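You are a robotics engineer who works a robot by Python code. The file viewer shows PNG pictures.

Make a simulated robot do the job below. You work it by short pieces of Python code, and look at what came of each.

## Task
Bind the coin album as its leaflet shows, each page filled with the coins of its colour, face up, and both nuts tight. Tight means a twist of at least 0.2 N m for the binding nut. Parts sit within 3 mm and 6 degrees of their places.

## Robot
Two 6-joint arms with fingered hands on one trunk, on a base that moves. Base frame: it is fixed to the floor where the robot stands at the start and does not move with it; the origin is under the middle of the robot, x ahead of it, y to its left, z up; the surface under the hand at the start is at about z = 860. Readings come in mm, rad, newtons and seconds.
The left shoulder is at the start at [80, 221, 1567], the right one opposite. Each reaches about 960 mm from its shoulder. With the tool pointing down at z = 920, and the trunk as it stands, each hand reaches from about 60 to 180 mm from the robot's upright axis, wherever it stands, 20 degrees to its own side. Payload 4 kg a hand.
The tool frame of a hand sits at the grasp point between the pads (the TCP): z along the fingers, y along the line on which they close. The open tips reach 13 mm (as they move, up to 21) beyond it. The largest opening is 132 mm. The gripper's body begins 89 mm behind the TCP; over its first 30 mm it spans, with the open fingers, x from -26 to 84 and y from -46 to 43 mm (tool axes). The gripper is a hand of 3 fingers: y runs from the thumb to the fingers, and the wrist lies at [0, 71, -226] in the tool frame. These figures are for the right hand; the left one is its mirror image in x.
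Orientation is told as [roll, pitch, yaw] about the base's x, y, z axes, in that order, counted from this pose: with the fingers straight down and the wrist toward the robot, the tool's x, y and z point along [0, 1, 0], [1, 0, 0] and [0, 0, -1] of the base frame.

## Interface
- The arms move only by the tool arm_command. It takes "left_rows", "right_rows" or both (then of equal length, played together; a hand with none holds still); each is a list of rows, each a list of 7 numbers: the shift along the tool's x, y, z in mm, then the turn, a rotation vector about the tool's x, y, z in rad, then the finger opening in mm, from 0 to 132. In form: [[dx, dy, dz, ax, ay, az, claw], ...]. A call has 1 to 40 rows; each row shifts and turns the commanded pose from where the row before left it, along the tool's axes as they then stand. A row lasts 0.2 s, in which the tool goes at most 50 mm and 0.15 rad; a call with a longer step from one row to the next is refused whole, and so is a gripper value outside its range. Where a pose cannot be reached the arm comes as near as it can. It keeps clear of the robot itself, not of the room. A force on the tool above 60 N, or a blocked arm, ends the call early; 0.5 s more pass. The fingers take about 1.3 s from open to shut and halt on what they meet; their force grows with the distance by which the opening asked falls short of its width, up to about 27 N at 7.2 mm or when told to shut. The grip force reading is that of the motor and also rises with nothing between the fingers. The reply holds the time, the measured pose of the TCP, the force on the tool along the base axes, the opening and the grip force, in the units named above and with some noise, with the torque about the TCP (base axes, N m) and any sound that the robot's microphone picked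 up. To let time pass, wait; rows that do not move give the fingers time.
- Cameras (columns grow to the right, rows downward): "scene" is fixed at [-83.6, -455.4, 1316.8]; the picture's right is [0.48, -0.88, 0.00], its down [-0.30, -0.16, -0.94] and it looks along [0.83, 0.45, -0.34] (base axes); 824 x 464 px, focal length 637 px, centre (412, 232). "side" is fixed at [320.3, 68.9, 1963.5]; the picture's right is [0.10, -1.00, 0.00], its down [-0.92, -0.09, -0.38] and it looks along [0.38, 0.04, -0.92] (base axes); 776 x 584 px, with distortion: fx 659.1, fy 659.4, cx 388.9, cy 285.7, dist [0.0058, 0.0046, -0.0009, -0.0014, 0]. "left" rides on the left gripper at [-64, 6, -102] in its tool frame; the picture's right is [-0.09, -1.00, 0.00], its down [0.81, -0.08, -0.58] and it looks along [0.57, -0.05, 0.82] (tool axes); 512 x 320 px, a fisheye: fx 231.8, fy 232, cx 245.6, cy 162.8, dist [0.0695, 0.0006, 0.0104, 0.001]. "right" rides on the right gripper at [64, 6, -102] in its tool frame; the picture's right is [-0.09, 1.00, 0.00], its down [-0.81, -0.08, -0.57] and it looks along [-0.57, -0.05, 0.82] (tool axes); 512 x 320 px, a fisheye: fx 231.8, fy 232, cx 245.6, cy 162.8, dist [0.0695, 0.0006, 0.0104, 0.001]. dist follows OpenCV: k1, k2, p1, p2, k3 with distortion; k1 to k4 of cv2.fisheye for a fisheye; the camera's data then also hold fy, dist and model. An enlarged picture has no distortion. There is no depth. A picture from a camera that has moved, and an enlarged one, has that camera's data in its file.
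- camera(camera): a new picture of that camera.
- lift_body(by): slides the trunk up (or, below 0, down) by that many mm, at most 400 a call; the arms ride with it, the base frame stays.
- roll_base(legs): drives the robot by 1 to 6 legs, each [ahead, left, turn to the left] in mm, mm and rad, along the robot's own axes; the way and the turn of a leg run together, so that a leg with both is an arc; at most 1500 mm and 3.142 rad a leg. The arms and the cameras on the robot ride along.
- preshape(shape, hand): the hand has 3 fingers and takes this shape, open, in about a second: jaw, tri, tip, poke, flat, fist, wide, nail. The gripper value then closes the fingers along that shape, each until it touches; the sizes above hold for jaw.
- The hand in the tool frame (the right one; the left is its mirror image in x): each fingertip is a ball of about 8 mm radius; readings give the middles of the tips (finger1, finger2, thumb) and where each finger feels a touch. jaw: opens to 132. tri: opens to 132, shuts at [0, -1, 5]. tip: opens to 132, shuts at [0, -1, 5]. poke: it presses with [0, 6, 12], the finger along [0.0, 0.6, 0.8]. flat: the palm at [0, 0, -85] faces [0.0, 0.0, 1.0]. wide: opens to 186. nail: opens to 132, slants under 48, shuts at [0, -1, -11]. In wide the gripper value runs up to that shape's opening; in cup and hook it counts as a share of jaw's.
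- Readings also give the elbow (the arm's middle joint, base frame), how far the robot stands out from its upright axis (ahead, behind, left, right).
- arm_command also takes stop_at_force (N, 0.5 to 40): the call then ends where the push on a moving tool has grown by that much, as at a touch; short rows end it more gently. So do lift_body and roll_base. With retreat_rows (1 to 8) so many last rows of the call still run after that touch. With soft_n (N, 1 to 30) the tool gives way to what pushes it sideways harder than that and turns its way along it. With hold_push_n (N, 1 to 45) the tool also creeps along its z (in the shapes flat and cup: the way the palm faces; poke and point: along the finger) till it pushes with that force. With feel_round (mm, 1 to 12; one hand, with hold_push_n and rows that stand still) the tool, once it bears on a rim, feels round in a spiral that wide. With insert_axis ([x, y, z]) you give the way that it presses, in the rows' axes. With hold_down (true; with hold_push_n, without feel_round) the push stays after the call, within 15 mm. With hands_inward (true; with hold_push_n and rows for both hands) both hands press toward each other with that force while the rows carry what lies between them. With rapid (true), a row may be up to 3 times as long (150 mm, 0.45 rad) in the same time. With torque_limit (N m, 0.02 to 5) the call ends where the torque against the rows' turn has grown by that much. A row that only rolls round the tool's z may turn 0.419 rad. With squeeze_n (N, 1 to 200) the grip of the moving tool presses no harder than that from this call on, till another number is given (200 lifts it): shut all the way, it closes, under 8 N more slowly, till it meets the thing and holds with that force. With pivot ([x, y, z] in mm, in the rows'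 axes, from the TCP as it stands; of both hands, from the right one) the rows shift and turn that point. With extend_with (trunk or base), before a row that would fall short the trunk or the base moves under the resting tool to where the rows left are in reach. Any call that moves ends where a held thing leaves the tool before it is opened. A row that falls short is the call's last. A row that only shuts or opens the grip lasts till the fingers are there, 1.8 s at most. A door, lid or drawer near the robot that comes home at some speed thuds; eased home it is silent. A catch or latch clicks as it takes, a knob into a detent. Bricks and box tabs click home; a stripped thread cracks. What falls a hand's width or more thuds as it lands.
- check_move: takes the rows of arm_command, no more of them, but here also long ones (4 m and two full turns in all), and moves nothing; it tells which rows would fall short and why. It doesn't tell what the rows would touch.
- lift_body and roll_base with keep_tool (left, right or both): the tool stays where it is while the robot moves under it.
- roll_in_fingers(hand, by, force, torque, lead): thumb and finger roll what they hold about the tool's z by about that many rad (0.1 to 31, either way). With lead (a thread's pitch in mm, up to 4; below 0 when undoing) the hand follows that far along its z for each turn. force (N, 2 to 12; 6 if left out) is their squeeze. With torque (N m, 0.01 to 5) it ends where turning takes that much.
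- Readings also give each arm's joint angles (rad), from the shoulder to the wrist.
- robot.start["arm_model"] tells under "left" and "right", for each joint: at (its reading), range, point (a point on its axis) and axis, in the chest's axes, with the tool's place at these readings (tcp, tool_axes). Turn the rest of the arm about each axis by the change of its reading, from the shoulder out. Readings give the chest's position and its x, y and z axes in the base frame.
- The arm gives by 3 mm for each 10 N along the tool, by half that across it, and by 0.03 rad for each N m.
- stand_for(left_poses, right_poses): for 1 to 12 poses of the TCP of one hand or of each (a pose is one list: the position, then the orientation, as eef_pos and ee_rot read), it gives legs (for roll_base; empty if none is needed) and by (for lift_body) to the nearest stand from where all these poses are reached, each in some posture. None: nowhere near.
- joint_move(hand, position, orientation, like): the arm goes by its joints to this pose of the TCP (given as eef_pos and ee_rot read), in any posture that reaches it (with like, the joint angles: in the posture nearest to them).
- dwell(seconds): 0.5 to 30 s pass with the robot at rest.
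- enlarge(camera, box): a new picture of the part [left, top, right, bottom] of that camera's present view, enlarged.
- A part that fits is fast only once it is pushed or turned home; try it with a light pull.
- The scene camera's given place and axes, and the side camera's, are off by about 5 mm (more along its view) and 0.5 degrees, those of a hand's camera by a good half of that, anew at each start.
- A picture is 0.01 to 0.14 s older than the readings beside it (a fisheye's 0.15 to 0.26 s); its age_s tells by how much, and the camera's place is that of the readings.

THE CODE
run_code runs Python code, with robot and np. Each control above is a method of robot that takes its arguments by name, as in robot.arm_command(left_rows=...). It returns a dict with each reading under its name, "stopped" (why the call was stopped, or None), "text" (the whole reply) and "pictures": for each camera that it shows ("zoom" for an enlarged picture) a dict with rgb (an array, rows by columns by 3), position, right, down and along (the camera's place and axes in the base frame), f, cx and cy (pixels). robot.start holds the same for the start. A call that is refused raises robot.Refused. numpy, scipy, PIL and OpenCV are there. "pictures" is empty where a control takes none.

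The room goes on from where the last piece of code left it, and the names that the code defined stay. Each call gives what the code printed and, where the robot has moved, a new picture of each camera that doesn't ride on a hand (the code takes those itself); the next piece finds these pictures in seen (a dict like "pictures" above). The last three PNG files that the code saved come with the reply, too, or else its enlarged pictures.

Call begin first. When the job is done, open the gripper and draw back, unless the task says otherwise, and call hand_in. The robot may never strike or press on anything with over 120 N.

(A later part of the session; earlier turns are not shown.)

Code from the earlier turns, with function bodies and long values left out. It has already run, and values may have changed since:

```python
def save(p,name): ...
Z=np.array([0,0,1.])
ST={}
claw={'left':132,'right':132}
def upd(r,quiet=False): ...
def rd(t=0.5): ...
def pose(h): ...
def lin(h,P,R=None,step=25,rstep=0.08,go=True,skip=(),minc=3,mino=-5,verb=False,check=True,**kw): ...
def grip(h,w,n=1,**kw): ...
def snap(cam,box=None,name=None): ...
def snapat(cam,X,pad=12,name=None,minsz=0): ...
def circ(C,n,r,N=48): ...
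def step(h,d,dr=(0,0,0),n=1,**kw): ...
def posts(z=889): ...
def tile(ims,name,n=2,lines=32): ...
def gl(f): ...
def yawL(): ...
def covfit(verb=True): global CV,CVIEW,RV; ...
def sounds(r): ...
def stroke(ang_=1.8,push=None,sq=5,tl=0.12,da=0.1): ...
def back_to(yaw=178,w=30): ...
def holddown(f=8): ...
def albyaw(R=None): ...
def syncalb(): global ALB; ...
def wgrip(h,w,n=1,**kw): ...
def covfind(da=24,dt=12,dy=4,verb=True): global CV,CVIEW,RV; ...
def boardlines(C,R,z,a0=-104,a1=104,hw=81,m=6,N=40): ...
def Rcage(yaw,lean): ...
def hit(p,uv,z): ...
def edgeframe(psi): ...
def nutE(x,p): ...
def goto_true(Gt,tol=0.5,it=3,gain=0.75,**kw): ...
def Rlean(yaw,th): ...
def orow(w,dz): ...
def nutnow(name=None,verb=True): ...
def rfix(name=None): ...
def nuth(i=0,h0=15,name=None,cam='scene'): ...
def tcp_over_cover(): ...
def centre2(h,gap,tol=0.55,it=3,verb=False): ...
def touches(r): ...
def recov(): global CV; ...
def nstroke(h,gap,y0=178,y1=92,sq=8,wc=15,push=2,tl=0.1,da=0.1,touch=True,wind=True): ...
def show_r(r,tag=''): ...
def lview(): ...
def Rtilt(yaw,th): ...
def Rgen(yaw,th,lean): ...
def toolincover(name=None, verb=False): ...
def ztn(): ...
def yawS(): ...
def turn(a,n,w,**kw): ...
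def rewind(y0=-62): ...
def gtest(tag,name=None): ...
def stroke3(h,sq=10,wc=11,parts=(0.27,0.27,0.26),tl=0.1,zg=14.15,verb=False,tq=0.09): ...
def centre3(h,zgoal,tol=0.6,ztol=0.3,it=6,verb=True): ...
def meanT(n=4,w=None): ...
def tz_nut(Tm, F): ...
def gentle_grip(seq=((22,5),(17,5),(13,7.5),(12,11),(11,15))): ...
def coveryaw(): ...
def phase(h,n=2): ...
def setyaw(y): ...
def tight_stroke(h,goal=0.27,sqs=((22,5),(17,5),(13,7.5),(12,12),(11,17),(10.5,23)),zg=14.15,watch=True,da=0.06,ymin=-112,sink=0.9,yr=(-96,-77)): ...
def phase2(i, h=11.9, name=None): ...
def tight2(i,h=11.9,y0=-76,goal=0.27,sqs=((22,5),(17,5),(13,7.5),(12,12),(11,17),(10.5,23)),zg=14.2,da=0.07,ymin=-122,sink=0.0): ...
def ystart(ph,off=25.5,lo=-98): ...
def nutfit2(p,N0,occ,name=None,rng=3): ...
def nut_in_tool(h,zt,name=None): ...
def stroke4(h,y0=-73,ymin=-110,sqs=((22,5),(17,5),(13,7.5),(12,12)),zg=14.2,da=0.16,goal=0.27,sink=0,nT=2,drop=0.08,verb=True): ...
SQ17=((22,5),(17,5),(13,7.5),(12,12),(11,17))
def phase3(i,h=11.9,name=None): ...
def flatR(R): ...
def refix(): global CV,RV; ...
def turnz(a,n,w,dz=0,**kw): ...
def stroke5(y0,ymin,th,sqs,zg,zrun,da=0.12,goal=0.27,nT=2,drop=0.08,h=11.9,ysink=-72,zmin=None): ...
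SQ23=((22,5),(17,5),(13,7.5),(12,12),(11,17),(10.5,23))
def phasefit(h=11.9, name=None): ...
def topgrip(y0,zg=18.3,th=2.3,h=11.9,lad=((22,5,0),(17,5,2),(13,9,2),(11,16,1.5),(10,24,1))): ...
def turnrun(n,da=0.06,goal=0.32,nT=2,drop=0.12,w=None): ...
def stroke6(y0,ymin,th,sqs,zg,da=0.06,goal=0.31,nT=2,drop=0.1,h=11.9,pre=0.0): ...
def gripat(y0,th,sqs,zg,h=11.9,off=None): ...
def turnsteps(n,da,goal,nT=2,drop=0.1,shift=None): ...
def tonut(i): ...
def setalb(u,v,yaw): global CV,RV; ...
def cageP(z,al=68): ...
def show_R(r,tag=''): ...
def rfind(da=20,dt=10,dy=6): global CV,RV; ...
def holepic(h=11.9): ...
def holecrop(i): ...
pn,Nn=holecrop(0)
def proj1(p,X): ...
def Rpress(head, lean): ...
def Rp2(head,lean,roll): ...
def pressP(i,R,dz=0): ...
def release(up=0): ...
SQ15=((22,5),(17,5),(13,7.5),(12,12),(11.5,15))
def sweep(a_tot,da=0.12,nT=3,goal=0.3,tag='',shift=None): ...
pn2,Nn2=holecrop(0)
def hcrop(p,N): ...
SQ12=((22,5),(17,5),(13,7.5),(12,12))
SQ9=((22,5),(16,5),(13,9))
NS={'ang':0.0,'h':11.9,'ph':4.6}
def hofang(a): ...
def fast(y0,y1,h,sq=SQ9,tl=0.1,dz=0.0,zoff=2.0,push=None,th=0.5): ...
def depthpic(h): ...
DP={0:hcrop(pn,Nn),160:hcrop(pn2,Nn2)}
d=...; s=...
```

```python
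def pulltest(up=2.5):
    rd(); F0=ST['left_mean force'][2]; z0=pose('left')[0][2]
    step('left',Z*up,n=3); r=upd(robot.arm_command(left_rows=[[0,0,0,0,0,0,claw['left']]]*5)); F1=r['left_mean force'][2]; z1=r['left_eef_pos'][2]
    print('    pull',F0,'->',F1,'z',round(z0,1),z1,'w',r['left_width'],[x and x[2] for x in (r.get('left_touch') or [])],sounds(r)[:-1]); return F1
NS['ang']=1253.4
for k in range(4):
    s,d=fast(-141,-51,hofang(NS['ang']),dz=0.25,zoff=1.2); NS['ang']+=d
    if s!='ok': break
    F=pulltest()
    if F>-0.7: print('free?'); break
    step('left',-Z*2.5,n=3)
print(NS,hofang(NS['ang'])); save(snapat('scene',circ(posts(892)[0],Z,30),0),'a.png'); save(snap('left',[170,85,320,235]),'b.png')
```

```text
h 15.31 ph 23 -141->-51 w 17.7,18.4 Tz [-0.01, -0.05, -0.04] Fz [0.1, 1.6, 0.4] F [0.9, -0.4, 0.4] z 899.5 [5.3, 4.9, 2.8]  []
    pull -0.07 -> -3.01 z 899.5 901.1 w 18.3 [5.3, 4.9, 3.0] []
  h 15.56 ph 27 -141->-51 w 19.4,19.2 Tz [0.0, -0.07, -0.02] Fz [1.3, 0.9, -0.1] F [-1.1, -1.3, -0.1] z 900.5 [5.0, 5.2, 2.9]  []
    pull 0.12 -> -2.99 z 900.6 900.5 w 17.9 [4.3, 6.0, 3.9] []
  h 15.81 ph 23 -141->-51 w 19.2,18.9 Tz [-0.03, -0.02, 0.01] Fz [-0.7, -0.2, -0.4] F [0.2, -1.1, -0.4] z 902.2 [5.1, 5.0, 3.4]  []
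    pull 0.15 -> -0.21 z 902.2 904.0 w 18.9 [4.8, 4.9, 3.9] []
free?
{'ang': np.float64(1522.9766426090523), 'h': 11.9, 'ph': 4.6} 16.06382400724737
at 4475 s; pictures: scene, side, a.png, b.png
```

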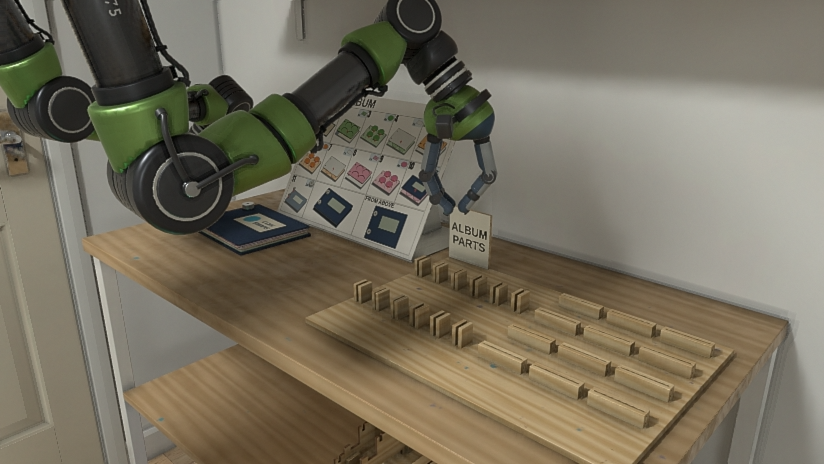

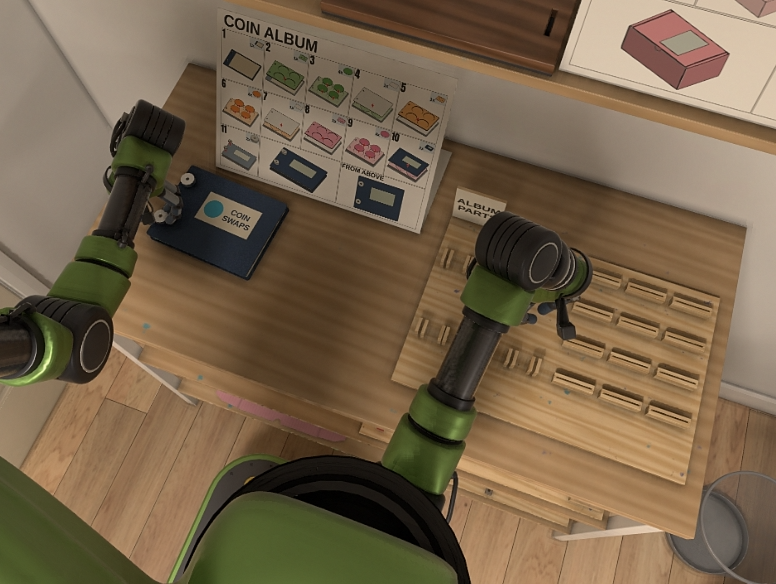

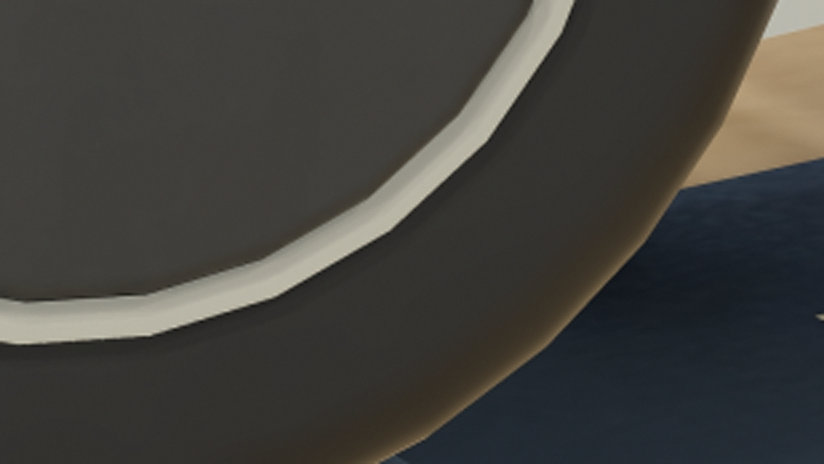

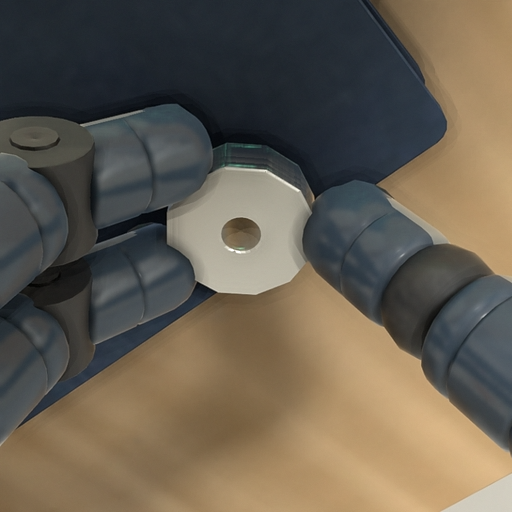

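```python
def hold(n=5):
    r=upd(robot.arm_command(left_rows=[[0,0,0,0,0,0,claw['left']]]*n)); return r
for k in range(7):
    step('left',-Z*0.6,n=1); r=hold(4); print(k,'z',r['left_eef_pos'][2],'F',r['left_mean force'],'w',r['left_width'],sounds(r)[:-1])
    if r['left_mean force'][2]>2.0: break
save(snap('left',[170,85,320,235]),'b.png')
```

```text
0 z 904.0 F [-0.2, -0.12, 0.03] w 18.9 []
1 z 902.5 F [0.16, 0.15, -0.05] w 18.9 []
2 z 902.8 F [-0.05, 0.2, 0.03] w 19.5 []
3 z 900.2 F [-0.51, -0.72, -0.14] w 19.5 []
4 z 899.8 F [-0.03, -0.65, 0.83] w 19.9 []
5 z 900.3 F [0.25, 0.27, 1.74] w 19.8 []
6 z 900.3 F [-0.49, -0.19, 2.16] w 19.4 []
at 4484 s; pictures: scene, side, b.png
```

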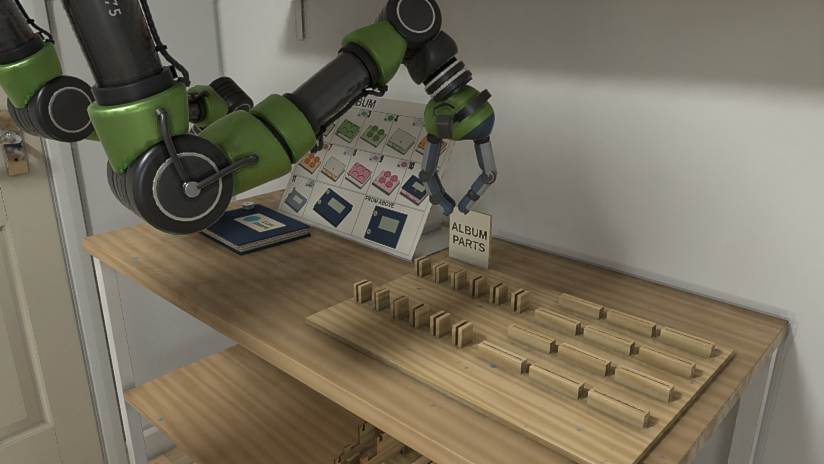

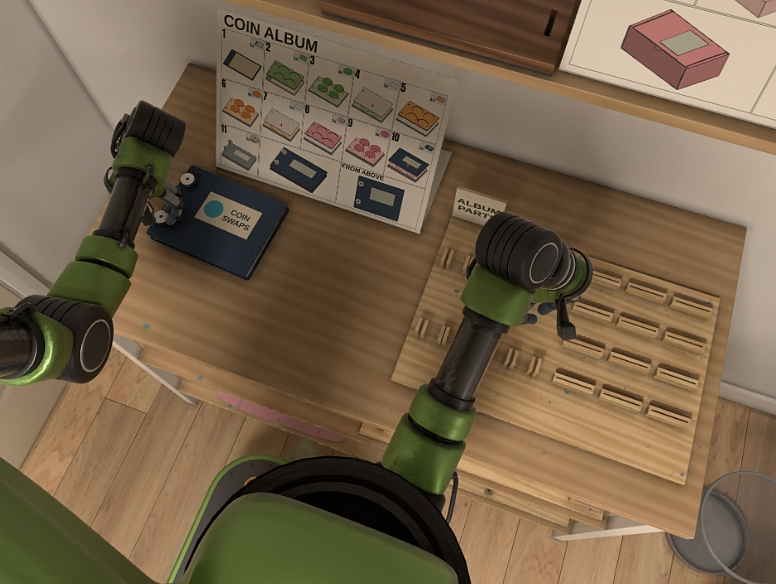

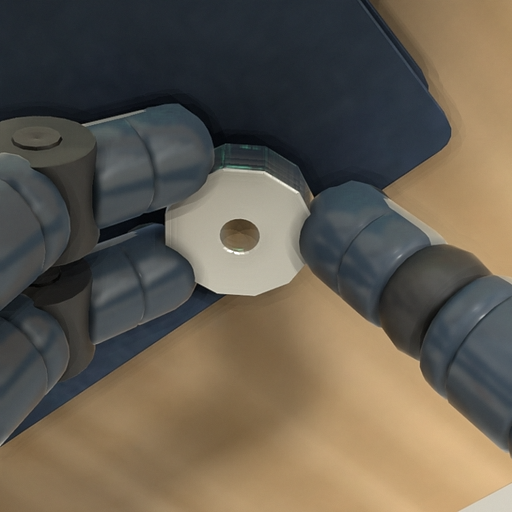

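```python
F=pulltest(3.2)
r=step('left',-Z*3.0,n=4); r=hold(4); print('z',r['left_eef_pos'][2],'F',r['left_mean force'],'w',r['left_width'],sounds(r)[:-1])
```

```text
pull 2.23 -> 0.14 z 900.3 902.6 w 18.9 [5.8, 5.0, 3.0] []
z 901.1 F [-0.02, 0.27, 1.69] w 19.3 []
at 4489 s; pictures: scene, side
```

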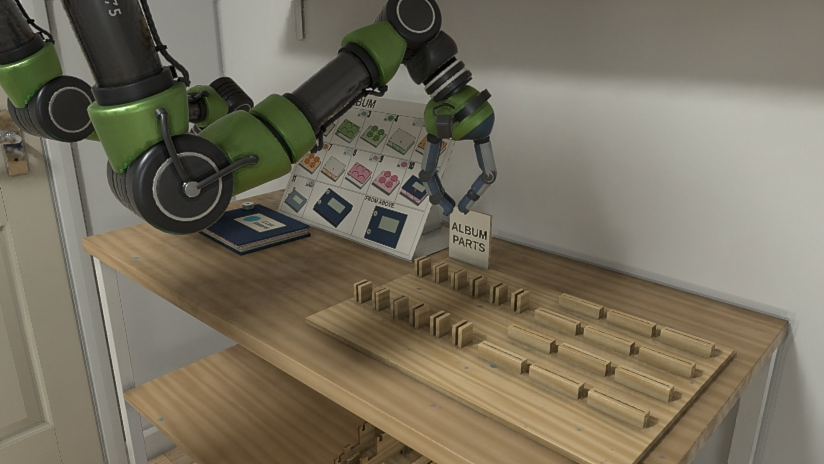

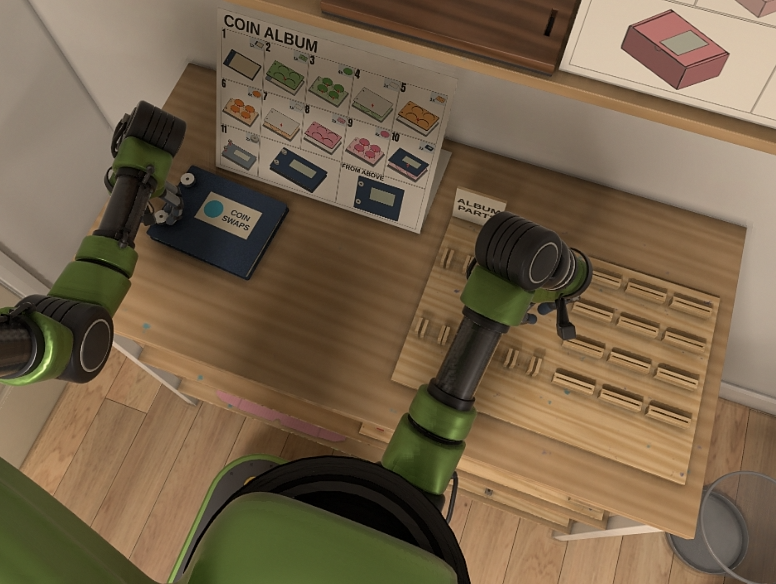

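```python
r=step('left',-Z*0.7,n=1); r=hold(4); print('z',r['left_eef_pos'][2],'F',r['left_mean force'],'w',r['left_width'],'yaw',round(yawS(),1))
y_start=yawS(); _,ph0,_=nut_in_tool(15.7,ztn()); print('phase',ph0)
for k in range(6):
    r=turnz(0.26,4,claw['left'],-0.04,torque_limit=0.1); r2=hold(4)
    print(round(yawS()),'Tz',r['left_wrist_torque'][2],r2['left_wrist_torque'][2],'z',r2['left_eef_pos'][2],'F',r2['left_mean force'],'w',r2['left_width'],[x and x[2] for x in (r2.get('left_touch') or [])],r['stopped'],sounds(r)[:-1])
    if r['stopped']: break
NS2={'ang':y_start-yawS()}
F=pulltest(3.5); print(NS2)
save(snap('left',[170,85,320,235]),'b.png')
```

```text
z 901.0 F [0.24, -0.02, 1.9] w 19.0 yaw -50.8
phase 26.3426134309027
-66 Tz 0.02 0.0 z 899.7 F [0.76, -1.05, 2.46] w 18.7 [5.3, 5.2, 3.1] None []
-81 Tz 0.03 0.05 z 899.6 F [1.88, -0.14, 2.16] w 18.3 [4.7, 4.5, 3.7] None []
-95 Tz 0.03 0.03 z 899.6 F [0.77, -0.91, 1.84] w 18.1 [4.6, 5.0, 2.8] None []
-110 Tz 0.04 0.02 z 899.5 F [2.17, 0.02, 2.05] w 18.0 [4.2, 5.1, 3.1] None []
-125 Tz 0.04 0.05 z 899.8 F [2.04, 0.24, 2.14] w 18.0 [4.9, 4.8, 3.5] None []
-140 Tz 0.01 0.05 z 899.7 F [2.14, -0.28, 1.93] w 18.1 [5.3, 5.2, 3.1] None []
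    pull 1.74 -> -3.65 z 899.7 901.9 w 18.1 [4.7, 4.8, 3.3] []
{'ang': np.float64(89.38141604040845)}
at 4505 s; pictures: scene, side, b.png
```

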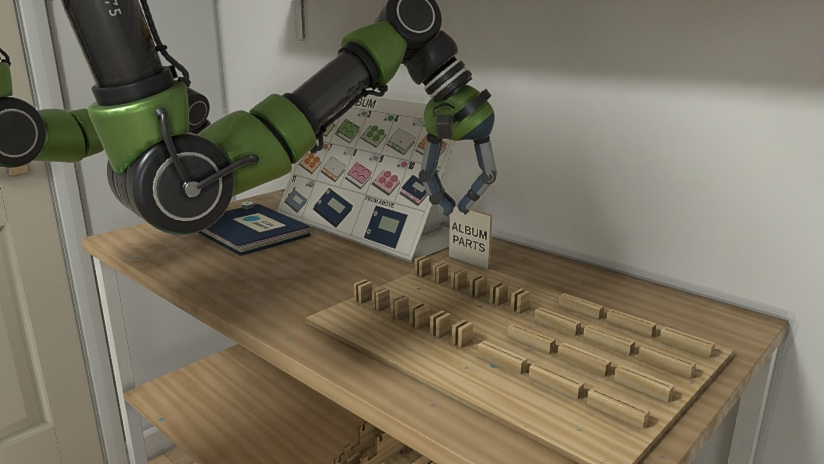

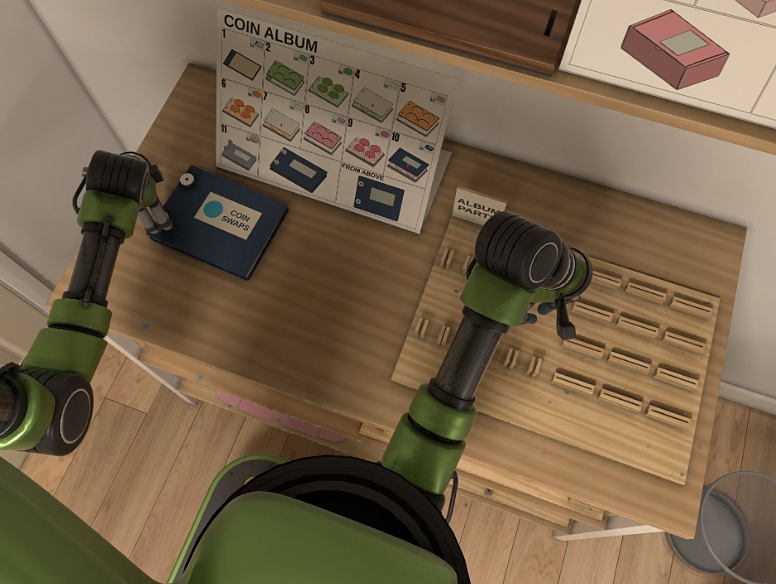

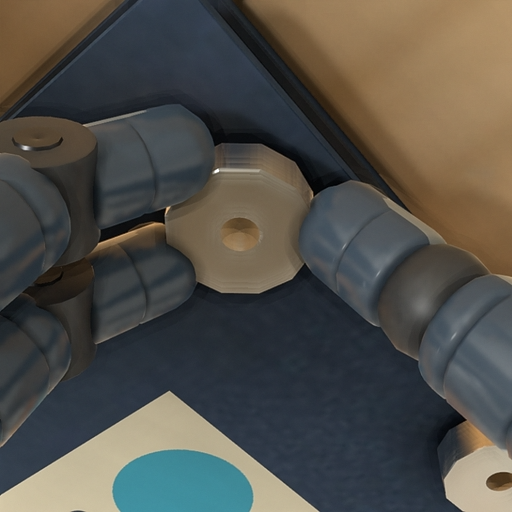

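```python
step('left',-Z*2.4,n=3); r=hold(4); print(r['left_mean force'])
grip('left',31); step('left',Z*9,n=3); rd(); DP['b1434']=depthpic(15.7); covfit(); syncalb()
for k in range(2):
    s,d=fast(-51,-141,15.7-0.25*k,dz=-0.25,zoff=1.2)
    if s!='ok': break
grip('left',31); step('left',Z*9,n=3); rd(); DP['b1255']=depthpic(15.2); covfit(); syncalb()
tile([DP[1255],DP['b1255'],DP[900],DP['b1434']],'a.png',n=2,lines=50)
```

```text
[-1.31, 0.55, -1.31]
  phase 29.9 inl 101 med 0.18 top [696.7 735.3 899.1]
  cover [733.87 644.53] yaw -5.05 243 0.18
  h 15.70 ph 2 -51->-141 w 18.1,17.9 Tz [0.03, 0.02, 0.05] Fz [0.0, -0.3, 0.1] F [0.8, -0.8, 0.1] z 899.8 [4.2, 4.9, 4.1]  []
  h 15.45 ph 2 -51->-141 w 18.2,17.6 Tz [0.01, 0.06, 0.04] Fz [0.5, -0.1, -0.6] F [1.5, -0.9, -0.6] z 899.4 [4.5, 5.1, 4.4]  []
  phase 4.6 inl 97 med 0.2 top [694.3 736.2 898.6]
  cover [732.28 645.41] yaw -4.55 240 0.21
at 4560 s; pictures: scene, side, a.png
```

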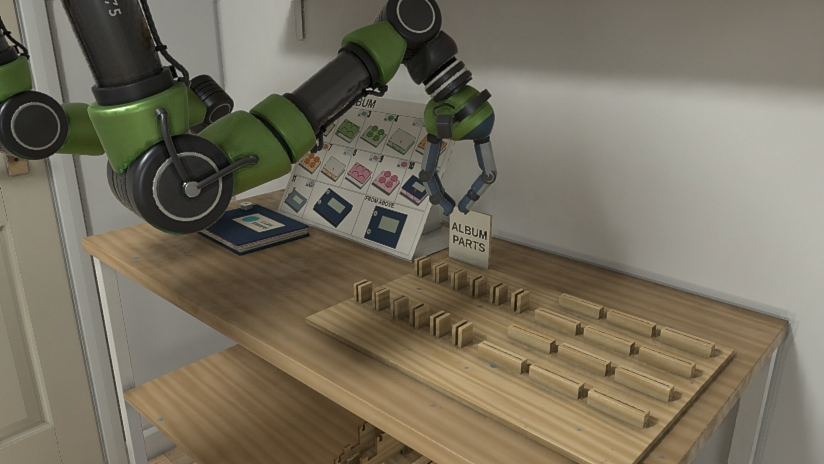

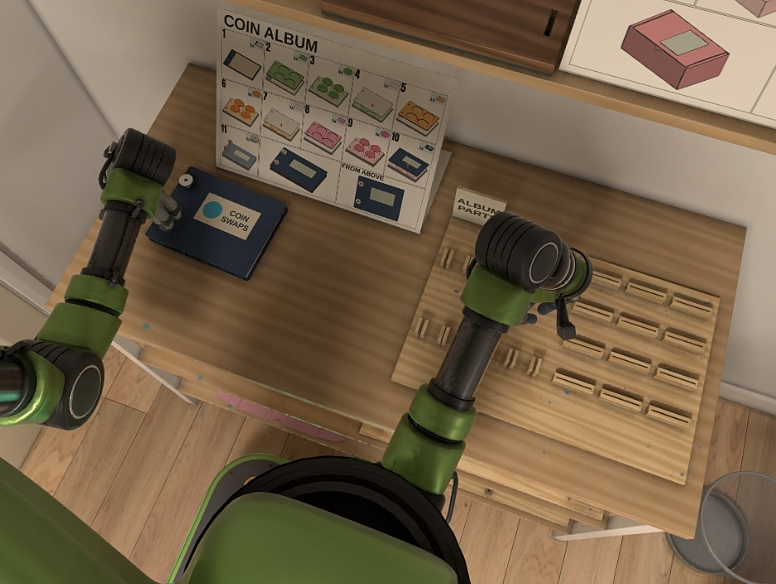

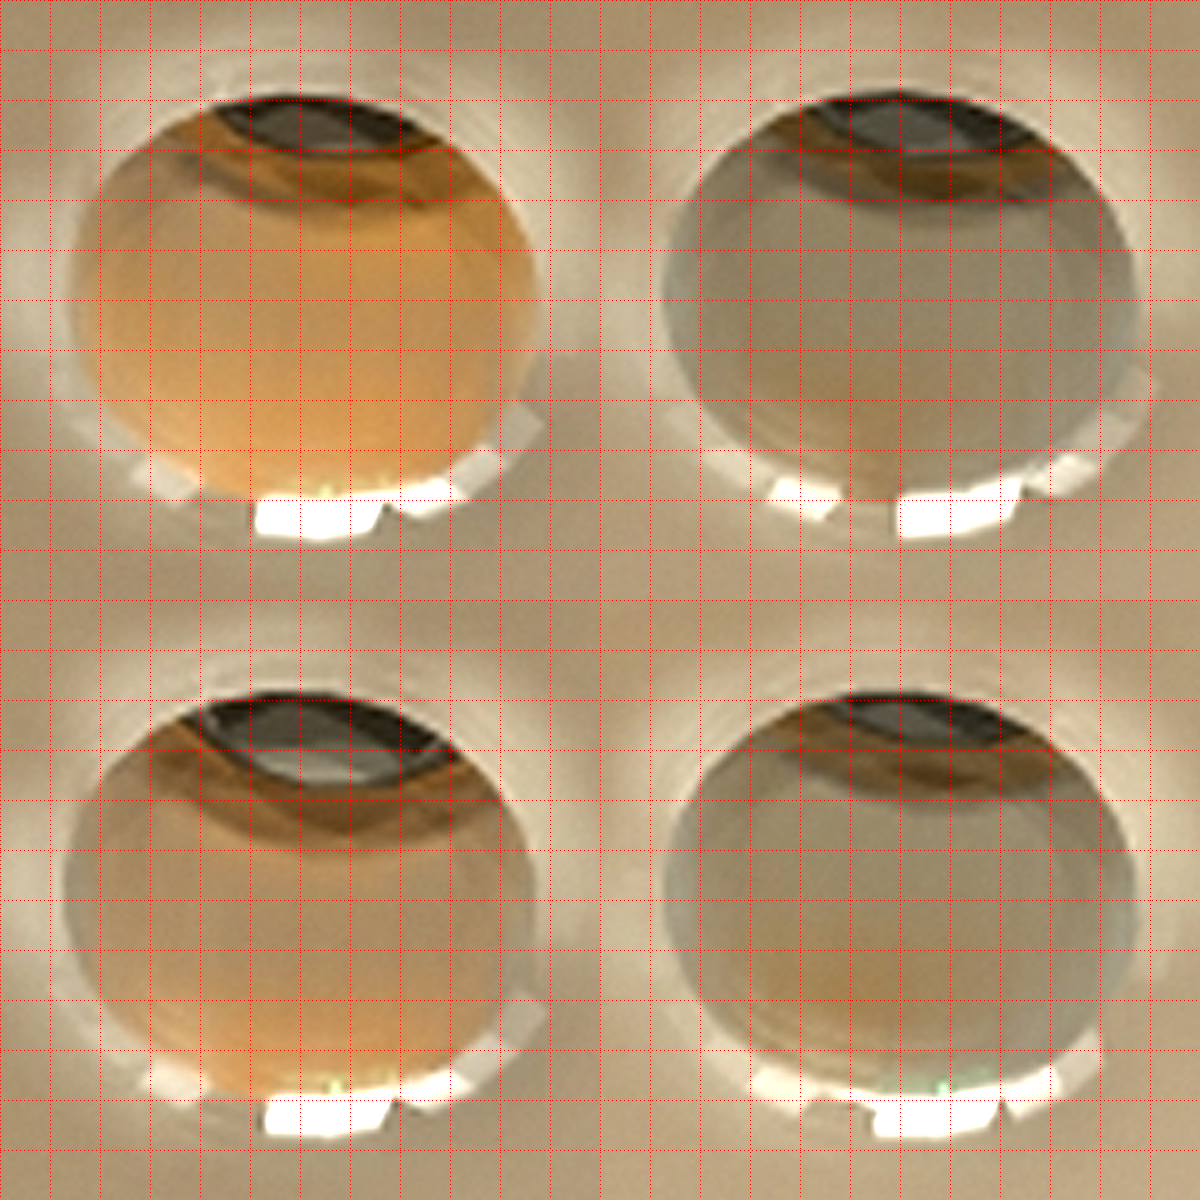

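```python
NS['ang']=1263.9; OFF=0.18
for k in range(6):
    s,d=fast(-51,-143,hofang(NS['ang'])-OFF,dz=-0.25,zoff=1.4); NS['ang']+=d+1.5
    if s!='ok': break
grip('left',31); step('left',Z*9,n=3); rd(); DP['b720']=depthpic(hofang(NS['ang'])-OFF); covfit(); syncalb(); print(NS)
```

```text
h 15.16 ph 29 -51->-143 w 19.0,18.7 Tz [0.05, 0.0, 0.04] Fz [-0.4, -0.3, 0.0] F [1.7, 0.4, 0.0] z 899.9 [4.3, 4.2, 3.0]  []
  h 14.91 ph 2 -51->-143 w 17.5,17.1 Tz [0.02, 0.0, 0.04] Fz [-0.3, -0.1, 0.9] F [0.2, -1.3, 0.9] z 899.1 [3.8, 5.7, 3.3]  []
  h 14.66 ph 4 -51->-143 w 18.5,18.2 Tz [0.01, 0.03, 0.01] Fz [0.0, 0.2, -1.1] F [1.5, -0.9, -1.1] z 899.3 [4.3, 4.5, 2.7]  []
  h 14.41 ph 1 -51->-143 w 18.7,18.3 Tz [0.02, 0.02, 0.03] Fz [0.1, -0.5, -0.5] F [0.4, -1.5, -0.5] z 899.3 [5.0, 4.8, 3.2]  []
  h 14.16 ph 5 -51->-143 w 18.4,18.5 Tz [0.03, 0.02, 0.03] Fz [-0.5, -1.1, 0.1] F [1.0, -0.5, 0.1] z 899.1 [4.4, 5.1, 2.2]  []
  h 13.91 ph 1 -51->-143 w 20.0,19.5 Tz [0.05, 0.02, 0.06] Fz [-0.2, 0.0, -0.3] F [1.9, -0.9, -0.3] z 897.9 [4.9, 5.6, 3.1]  []
  phase 2.9 inl 105 med 0.19 top [686.1 734.6 898. ]
  cover [727.28 645.36] yaw -2.72 235 0.22
{'ang': np.float64(722.0010799817136), 'h': 11.9, 'ph': 4.6}
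at 4658 s; pictures: scene, side, 6738_zoom.png, 6739_zoom.png, 6742_zoom.png
```

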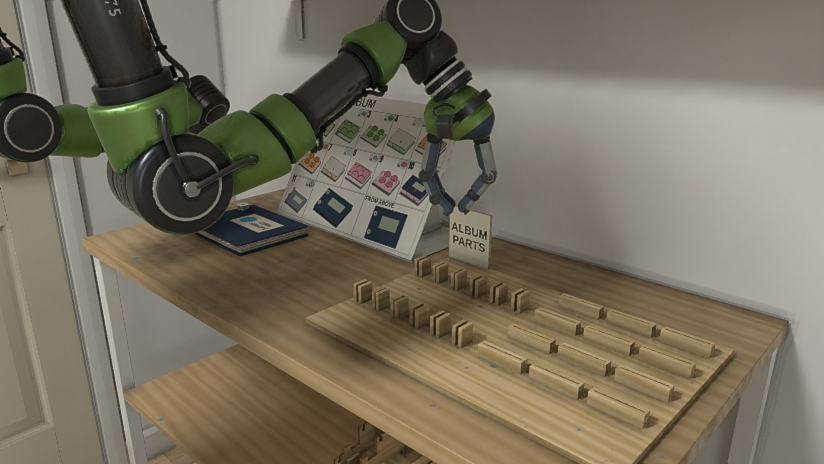

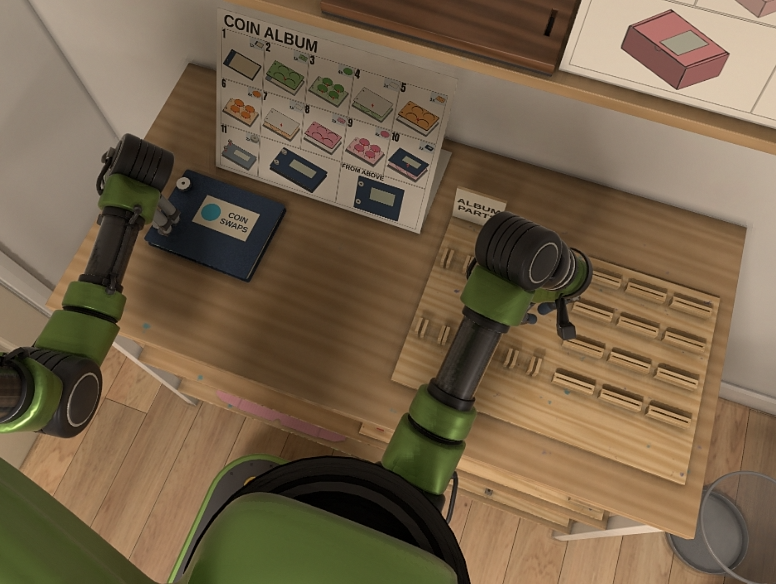

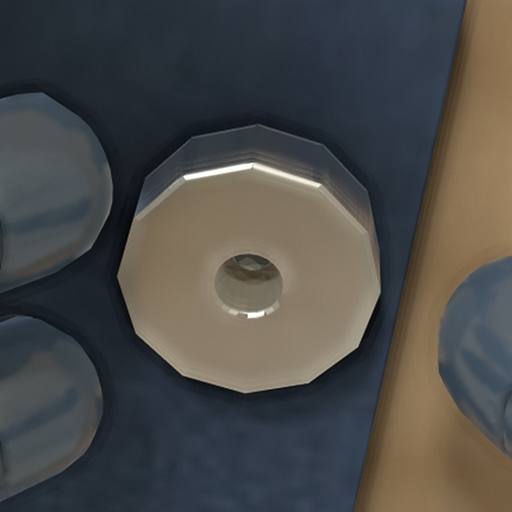

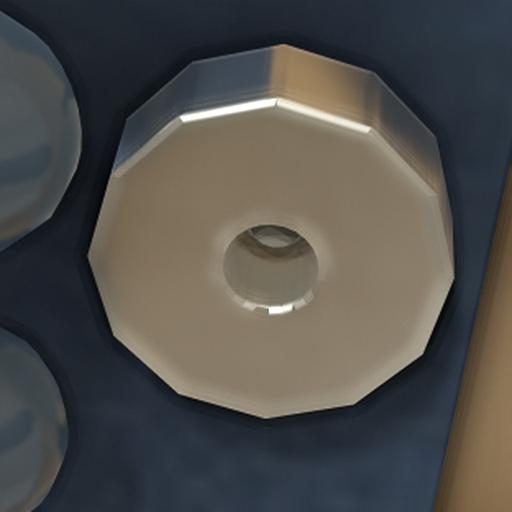

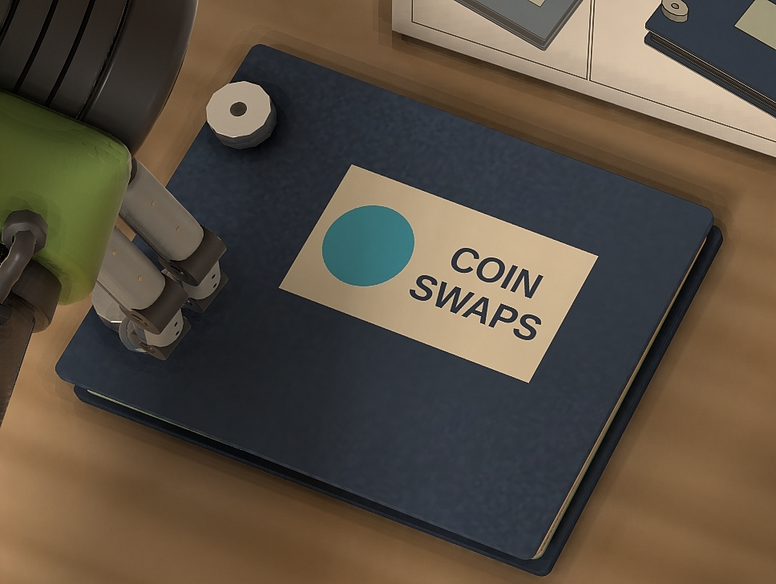

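```python
NS['ang']=720.3
for k in range(5):
    s,d=fast(-51,-143,hofang(NS['ang'])-OFF,dz=-0.2,zoff=1.6); NS['ang']+=d+1.5
    if s!='ok': break
grip('left',31); step('left',Z*9,n=3); rd(); DP['b270']=depthpic(hofang(NS['ang'])-OFF); covfit(); syncalb(); print(NS)
tile([DP[445],DP[160],DP['b720'],DP['b270']],'a.png',n=2,lines=50)
```

```text
h 13.65 ph 3 -51->-143 w 18.4,18.2 Tz [0.02, 0.04, -0.02] Fz [-0.3, -0.1, -0.2] F [-1.9, 0.0, -0.2] z 897.7 [4.3, 5.1, 2.9]  []
  h 13.40 ph 4 -51->-143 w 18.8,18.1 Tz [0.04, 0.07, 0.0] Fz [0.1, 0.3, -0.2] F [1.3, -1.6, -0.2] z 898.4 [5.1, 5.5, 3.3]  []
  h 13.15 ph 3 -51->-143 w 20.5,18.7 Tz [0.03, 0.04, 0.0] Fz [0.0, -0.2, 0.4] F [1.5, -1.8, 0.4] z 898.8 [5.1, 4.4, 2.7]  []
  h 12.90 ph 4 -51->-143 w 18.9,16.9 Tz [0.04, -0.01, 0.02] Fz [-0.2, 0.7, -0.9] F [-0.5, -0.8, -0.9] z 899.3 [4.9, 4.9, 3.6]  []
  h 12.65 ph 27 -51->-143 w 17.9,17.2 Tz [0.02, 0.02, 0.03] Fz [0.2, -0.1, -0.2] F [0.8, -0.3, -0.2] z 898.9 [4.6, 5.4, 3.9]  []
  phase 2.7 inl 102 med 0.16 top [680.5 732.9 895. ]
  cover [722.81 645.21] yaw -1.18 231 0.21
{'ang': np.float64(269.26187655680235), 'h': 11.9, 'ph': 4.6}
at 4753 s; pictures: scene, side, a.png
```

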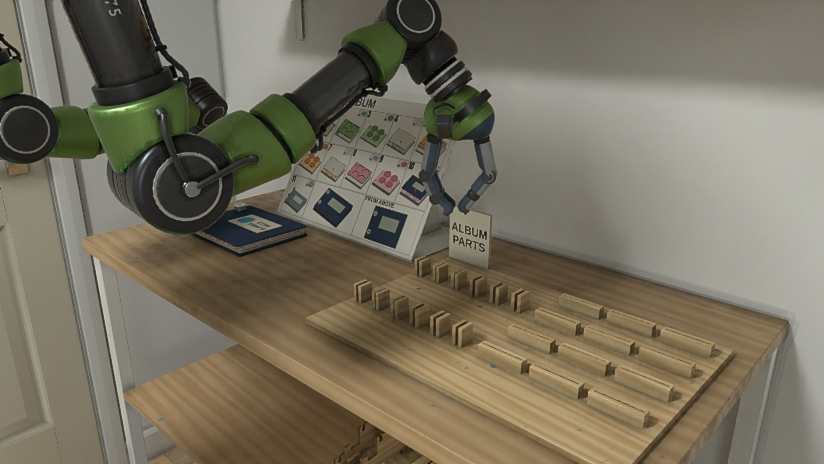

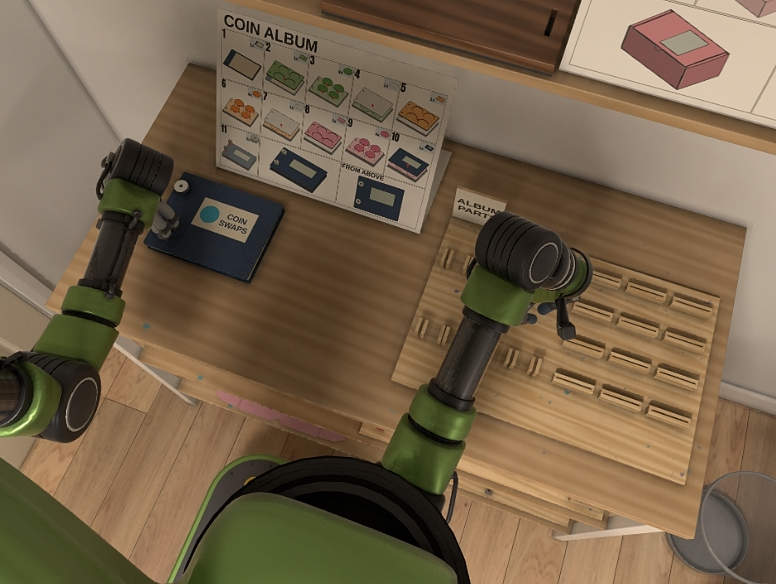

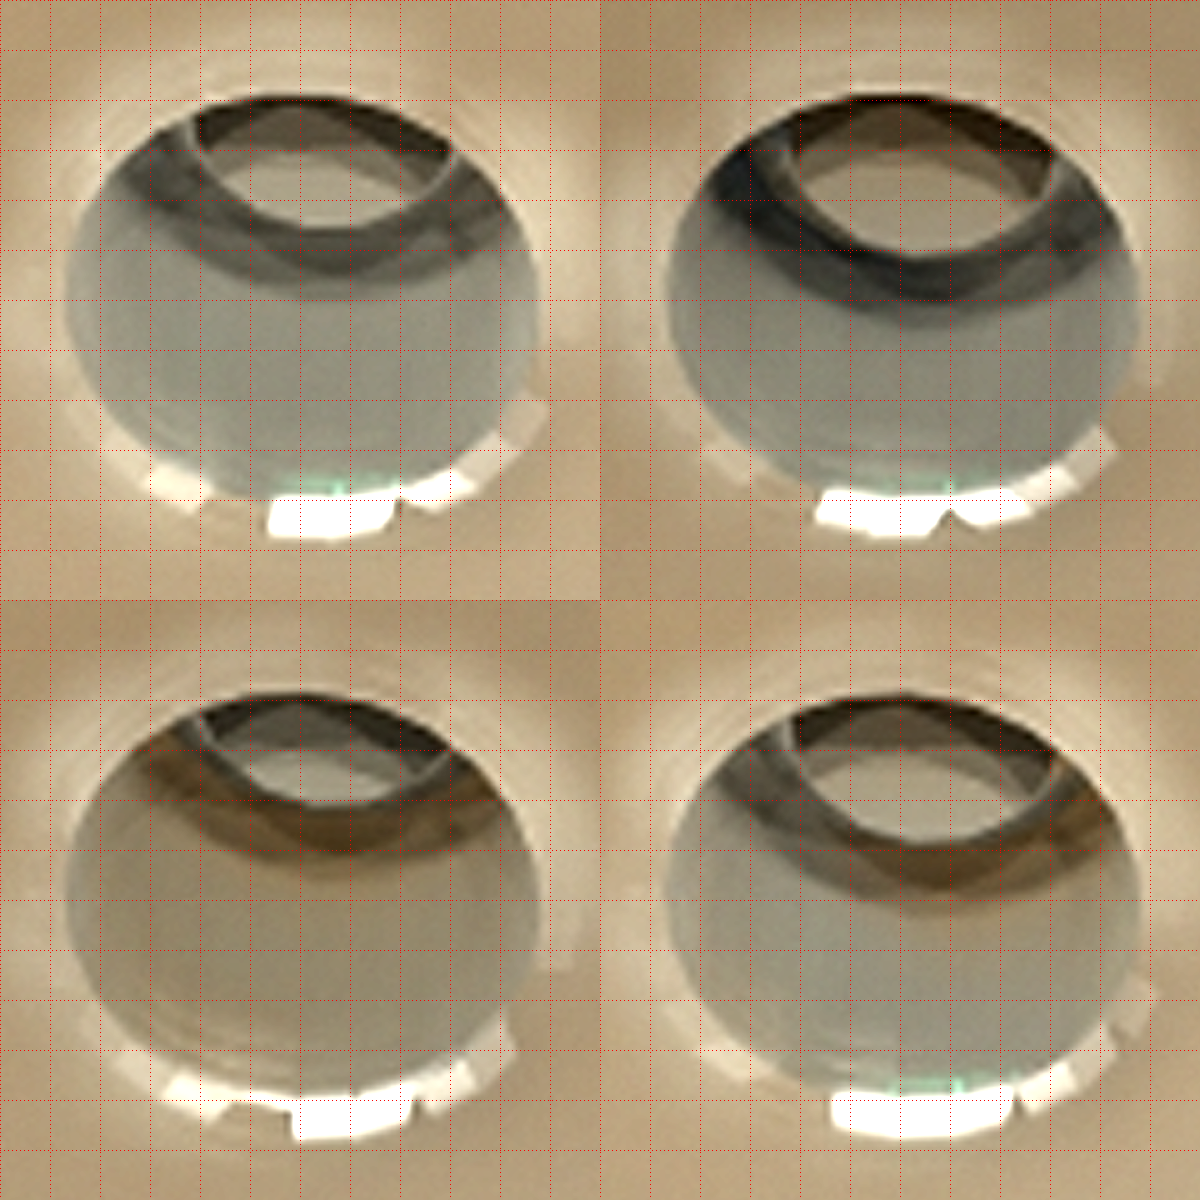

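```python
s,d=fast(-52,-143,12.4,dz=-0.2,zoff=1.8); print(d)
if gripat(-52,0.5,SQ17,14.2): sweep(92,da=0.115,tag='near b1',goal=0.235)
release()
```

```text
h 12.40 ph 28 -53->-143 w 19.3,17.8 Tz [0.01, 0.08, 0.02] Fz [-0.8, 0.2, 1.4] F [-0.1, 0.5, 1.4] z 898.9 [5.8, 5.0, 3.9]  []
-90.06896539456534
START yaw -52.1 zt 13.1 z 897.4 err [ 0.  -1.   1.1]
    grip Tz 0.013 w 18.2 gf 12.1 F [0.8, -1.6, 0.3] z 897.1 [[-7.9, 12.0, 4.2], [7.2, 12.9, 4.7], [-0.3, -9.4, 2.6]]
    -58.4 Tz 0.042 w 18.2 gf 11.8 F [1.8, -1.3, 0.1] z 897.1 [5.0, 5.0, 2.9]  []
    -65.0 Tz 0.022 w 17.2 gf 11.7 F [1.6, -0.3, 0.3] z 897.3 [4.8, 4.8, 3.3]  []
    -71.5 Tz 0.038 w 17.2 gf 11.7 F [1.7, -1.4, 1.2] z 897.4 [4.3, 5.1, 3.2]  []
    -78.2 Tz 0.042 w 17.7 gf 12.5 F [2.4, -0.1, -0.4] z 897.3 [5.4, 4.6, 3.0]  []
    -84.8 Tz 0.03 w 18.0 gf 12.1 F [0.5, -0.8, 0.1] z 897.2 [5.4, 4.4, 2.8]  []
    -91.4 Tz 0.038 w 18.0 gf 12.0 F [-0.7, 1.1, 0.9] z 896.8 [4.9, 5.6, 3.2]  []
    -97.7 Tz 0.028 w 17.8 gf 11.6 F [1.3, -0.4, -0.4] z 896.8 [5.0, 4.9, 2.9]  []
    -104.6 Tz 0.018 w 18.0 gf 12.5 F [0.7, -0.7, -0.6] z 896.8 [5.1, 5.5, 3.4]  []
    -111.1 Tz 0.025 w 18.0 gf 12.1 F [1.0, -0.3, -0.3] z 897.3 [5.0, 3.9, 3.6]  []
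    -117.7 Tz 0.045 w 18.0 gf 11.0 F [1.8, -1.4, 0.4] z 897.3 [5.1, 4.3, 3.1]  []
    -124.5 Tz 0.04 w 17.8 gf 12.0 F [-0.6, -1.3, 1.2] z 897.3 [5.1, 5.4, 3.0]  []
    -130.9 Tz 0.058 w 17.9 gf 17.1 F [2.0, -1.6, 0.4] z 897.2 [5.1, 4.9, 3.2]  []
    -137.5 Tz 0.052 w 18.0 gf 17.1 F [1.6, 0.5, -0.3] z 897.2 [5.0, 5.2, 2.6]  []
    -144.0 Tz 0.062 w 18.1 gf 17.4 F [2.2, -1.2, 0.6] z 897.1 [5.4, 4.5, 2.7]  []
  phase 2.8 inl 105 med 0.18 top [676.9 734.8 896.2]
  cover [721.77 646.05] yaw -0.12 250 0.13
  REL 2.9
at 4826 s; pictures: scene, side, 6923_zoom.png, 6993_zoom.png, 6994_zoom.png
```

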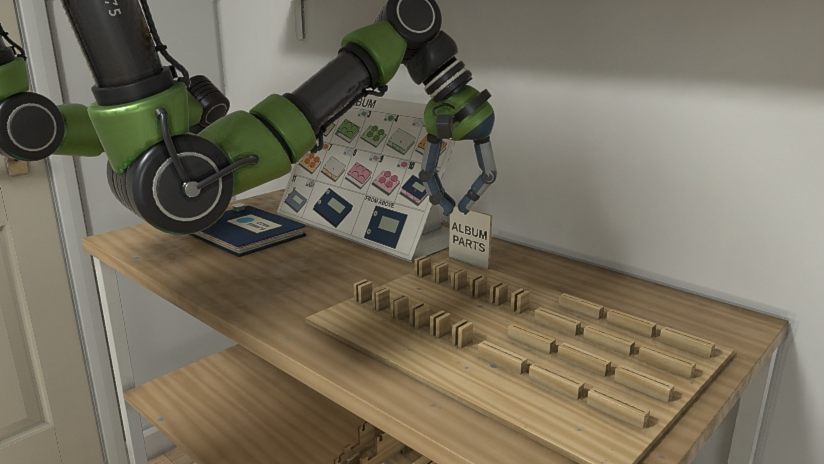

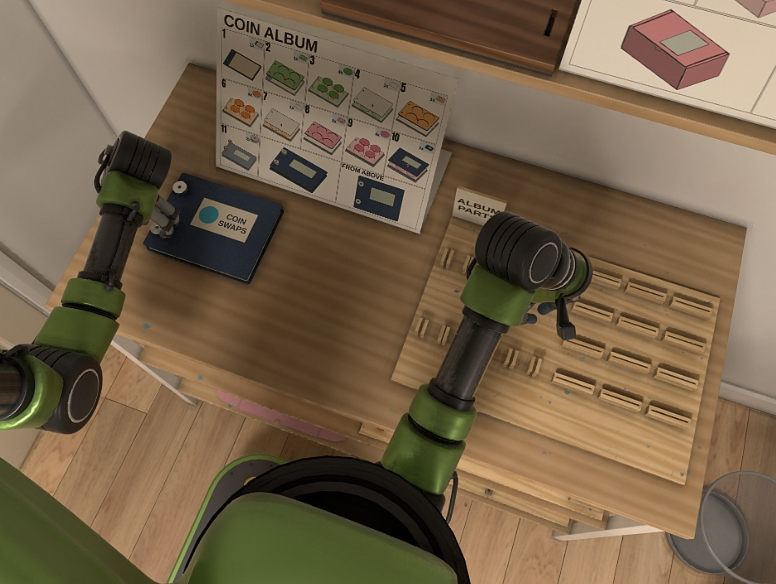

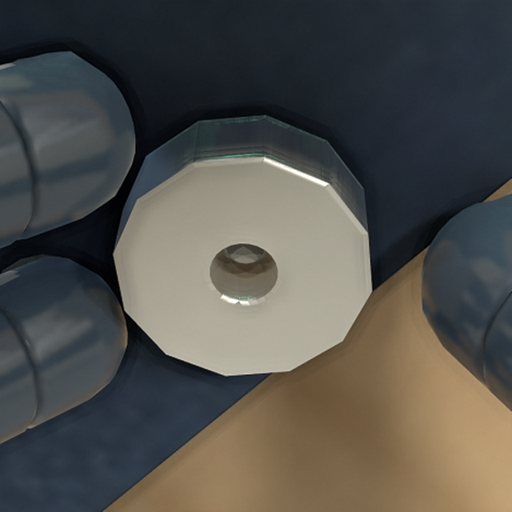

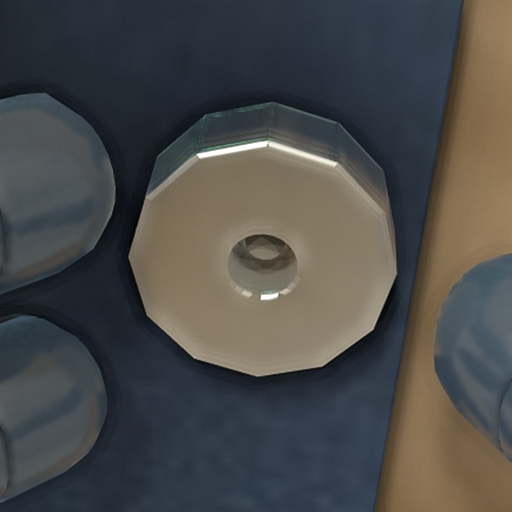

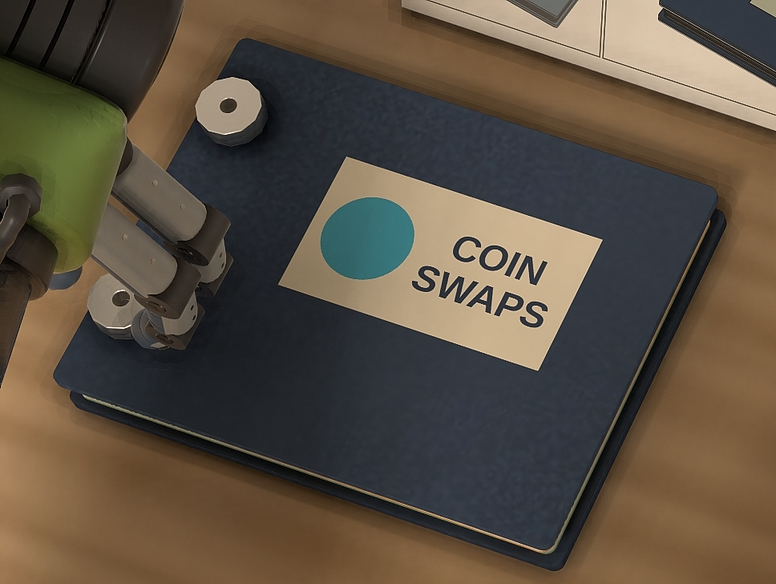

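```python
if gripat(-52,0.5,SQ23,13.6): sweep(100,da=0.08,tag='near b2',goal=0.235)
release()
```

```text
START yaw -52.1 zt 13.5 z 897.8 err [ 0.6 -0.2  0.1]
    grip Tz 0.02 w 16.2 gf 14.4 F [0.0, -0.8, -0.6] z 896.7 [[-7.2, 11.4, 5.5], [9.7, 12.0, 5.0], [0.1, -8.5, 3.0]]
    -56.2 Tz 0.053 w 17.0 gf 22.7 F [1.2, -0.8, 0.0] z 896.7 [3.5, 3.9, 2.2]  []
    -60.9 Tz 0.045 w 17.0 gf 22.6 F [0.6, -1.2, -0.4] z 897.2 [4.1, 4.1, 2.0]  []
    -65.4 Tz 0.062 w 17.0 gf 22.4 F [1.1, -0.5, -1.0] z 897.3 [3.2, 4.2, 2.0]  []
    -70.2 Tz 0.07 w 17.0 gf 23.2 F [0.2, 1.7, 0.0] z 897.2 [3.8, 4.6, 2.4]  []
    -74.6 Tz 0.088 w 17.0 gf 22.7 F [-0.2, 0.7, -0.5] z 897.5 [4.0, 4.1, 2.8]  []
    -79.4 Tz 0.082 w 17.0 gf 22.5 F [1.0, 1.4, 0.3] z 898.0 [4.1, 4.2, 1.4]  []
    -83.8 Tz 0.053 w 17.0 gf 22.0 F [0.5, 0.0, -1.0] z 898.3 [4.2, 4.4, 2.1]  []
    -88.5 Tz 0.058 w 17.0 gf 22.1 F [0.9, -1.2, -0.1] z 898.3 [4.6, 4.3, 2.1]  []
    -93.0 Tz 0.08 w 17.0 gf 22.6 F [0.8, -0.8, 0.2] z 897.3 [3.5, 4.3, 1.8]  []
    -97.8 Tz 0.09 w 17.0 gf 23.2 F [0.8, -0.8, 0.4] z 897.0 [4.6, 3.8, 1.3]  []
    -102.2 Tz 0.09 w 17.0 gf 21.7 F [0.4, 2.0, 0.5] z 898.2 [4.2, 4.3, 2.5]  []
    -106.9 Tz 0.1 w 17.0 gf 22.2 F [0.2, -0.7, -0.2] z 898.4 [3.9, 3.6, 1.4]  []
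    -111.5 Tz 0.1 w 17.0 gf 22.3 F [0.5, -0.1, -0.2] z 898.1 [3.8, 3.8, 2.3]  []
    -116.0 Tz 0.09 w 17.0 gf 22.1 F [-0.3, 1.3, 1.3] z 897.8 [3.9, 3.9, 2.4]  []
    -120.7 Tz 0.103 w 16.9 gf 21.8 F [0.7, -0.1, -0.4] z 898.4 [3.0, 4.2, 1.9]  []
    -125.1 Tz 0.097 w 16.9 gf 21.8 F [1.0, -0.4, 1.4] z 897.1 [3.3, 4.2, 2.4]  []
    -129.6 Tz 0.13 w 16.9 gf 21.8 F [0.3, 0.8, -0.2] z 897.6 [4.1, 3.8, 1.8]  []
    -134.0 Tz 0.122 w 16.9 gf 21.8 F [1.3, -0.8, -0.9] z 897.5 [4.0, 3.6, 1.2]  []
    -139.1 Tz 0.13 w 16.9 gf 21.6 F [0.5, -0.5, -0.1] z 896.9 [4.0, 3.6, 2.2]  []
    -143.6 Tz 0.108 w 16.9 gf 21.8 F [1.1, 0.8, 0.5] z 897.3 [4.0, 4.3, 1.7]  []
    -148.1 Tz 0.135 w 16.9 gf 22.2 F [0.9, -2.1, -0.9] z 899.7 [4.2, 4.0, 1.7]  []
    -152.5 Tz 0.155 w 16.9 gf 21.7 F [0.8, -1.0, 0.2] z 898.9 [3.9, 4.1, 2.4]  []
  phase 27.3 inl 105 med 0.23 top [675.2 734.8 894.4]
  cover [717.53 645.75] yaw -1.28 219 0.28
  REL 28.6
at 4892 s; pictures: scene, side, 7013_zoom.png, 7116_zoom.png, 7117_zoom.png
```

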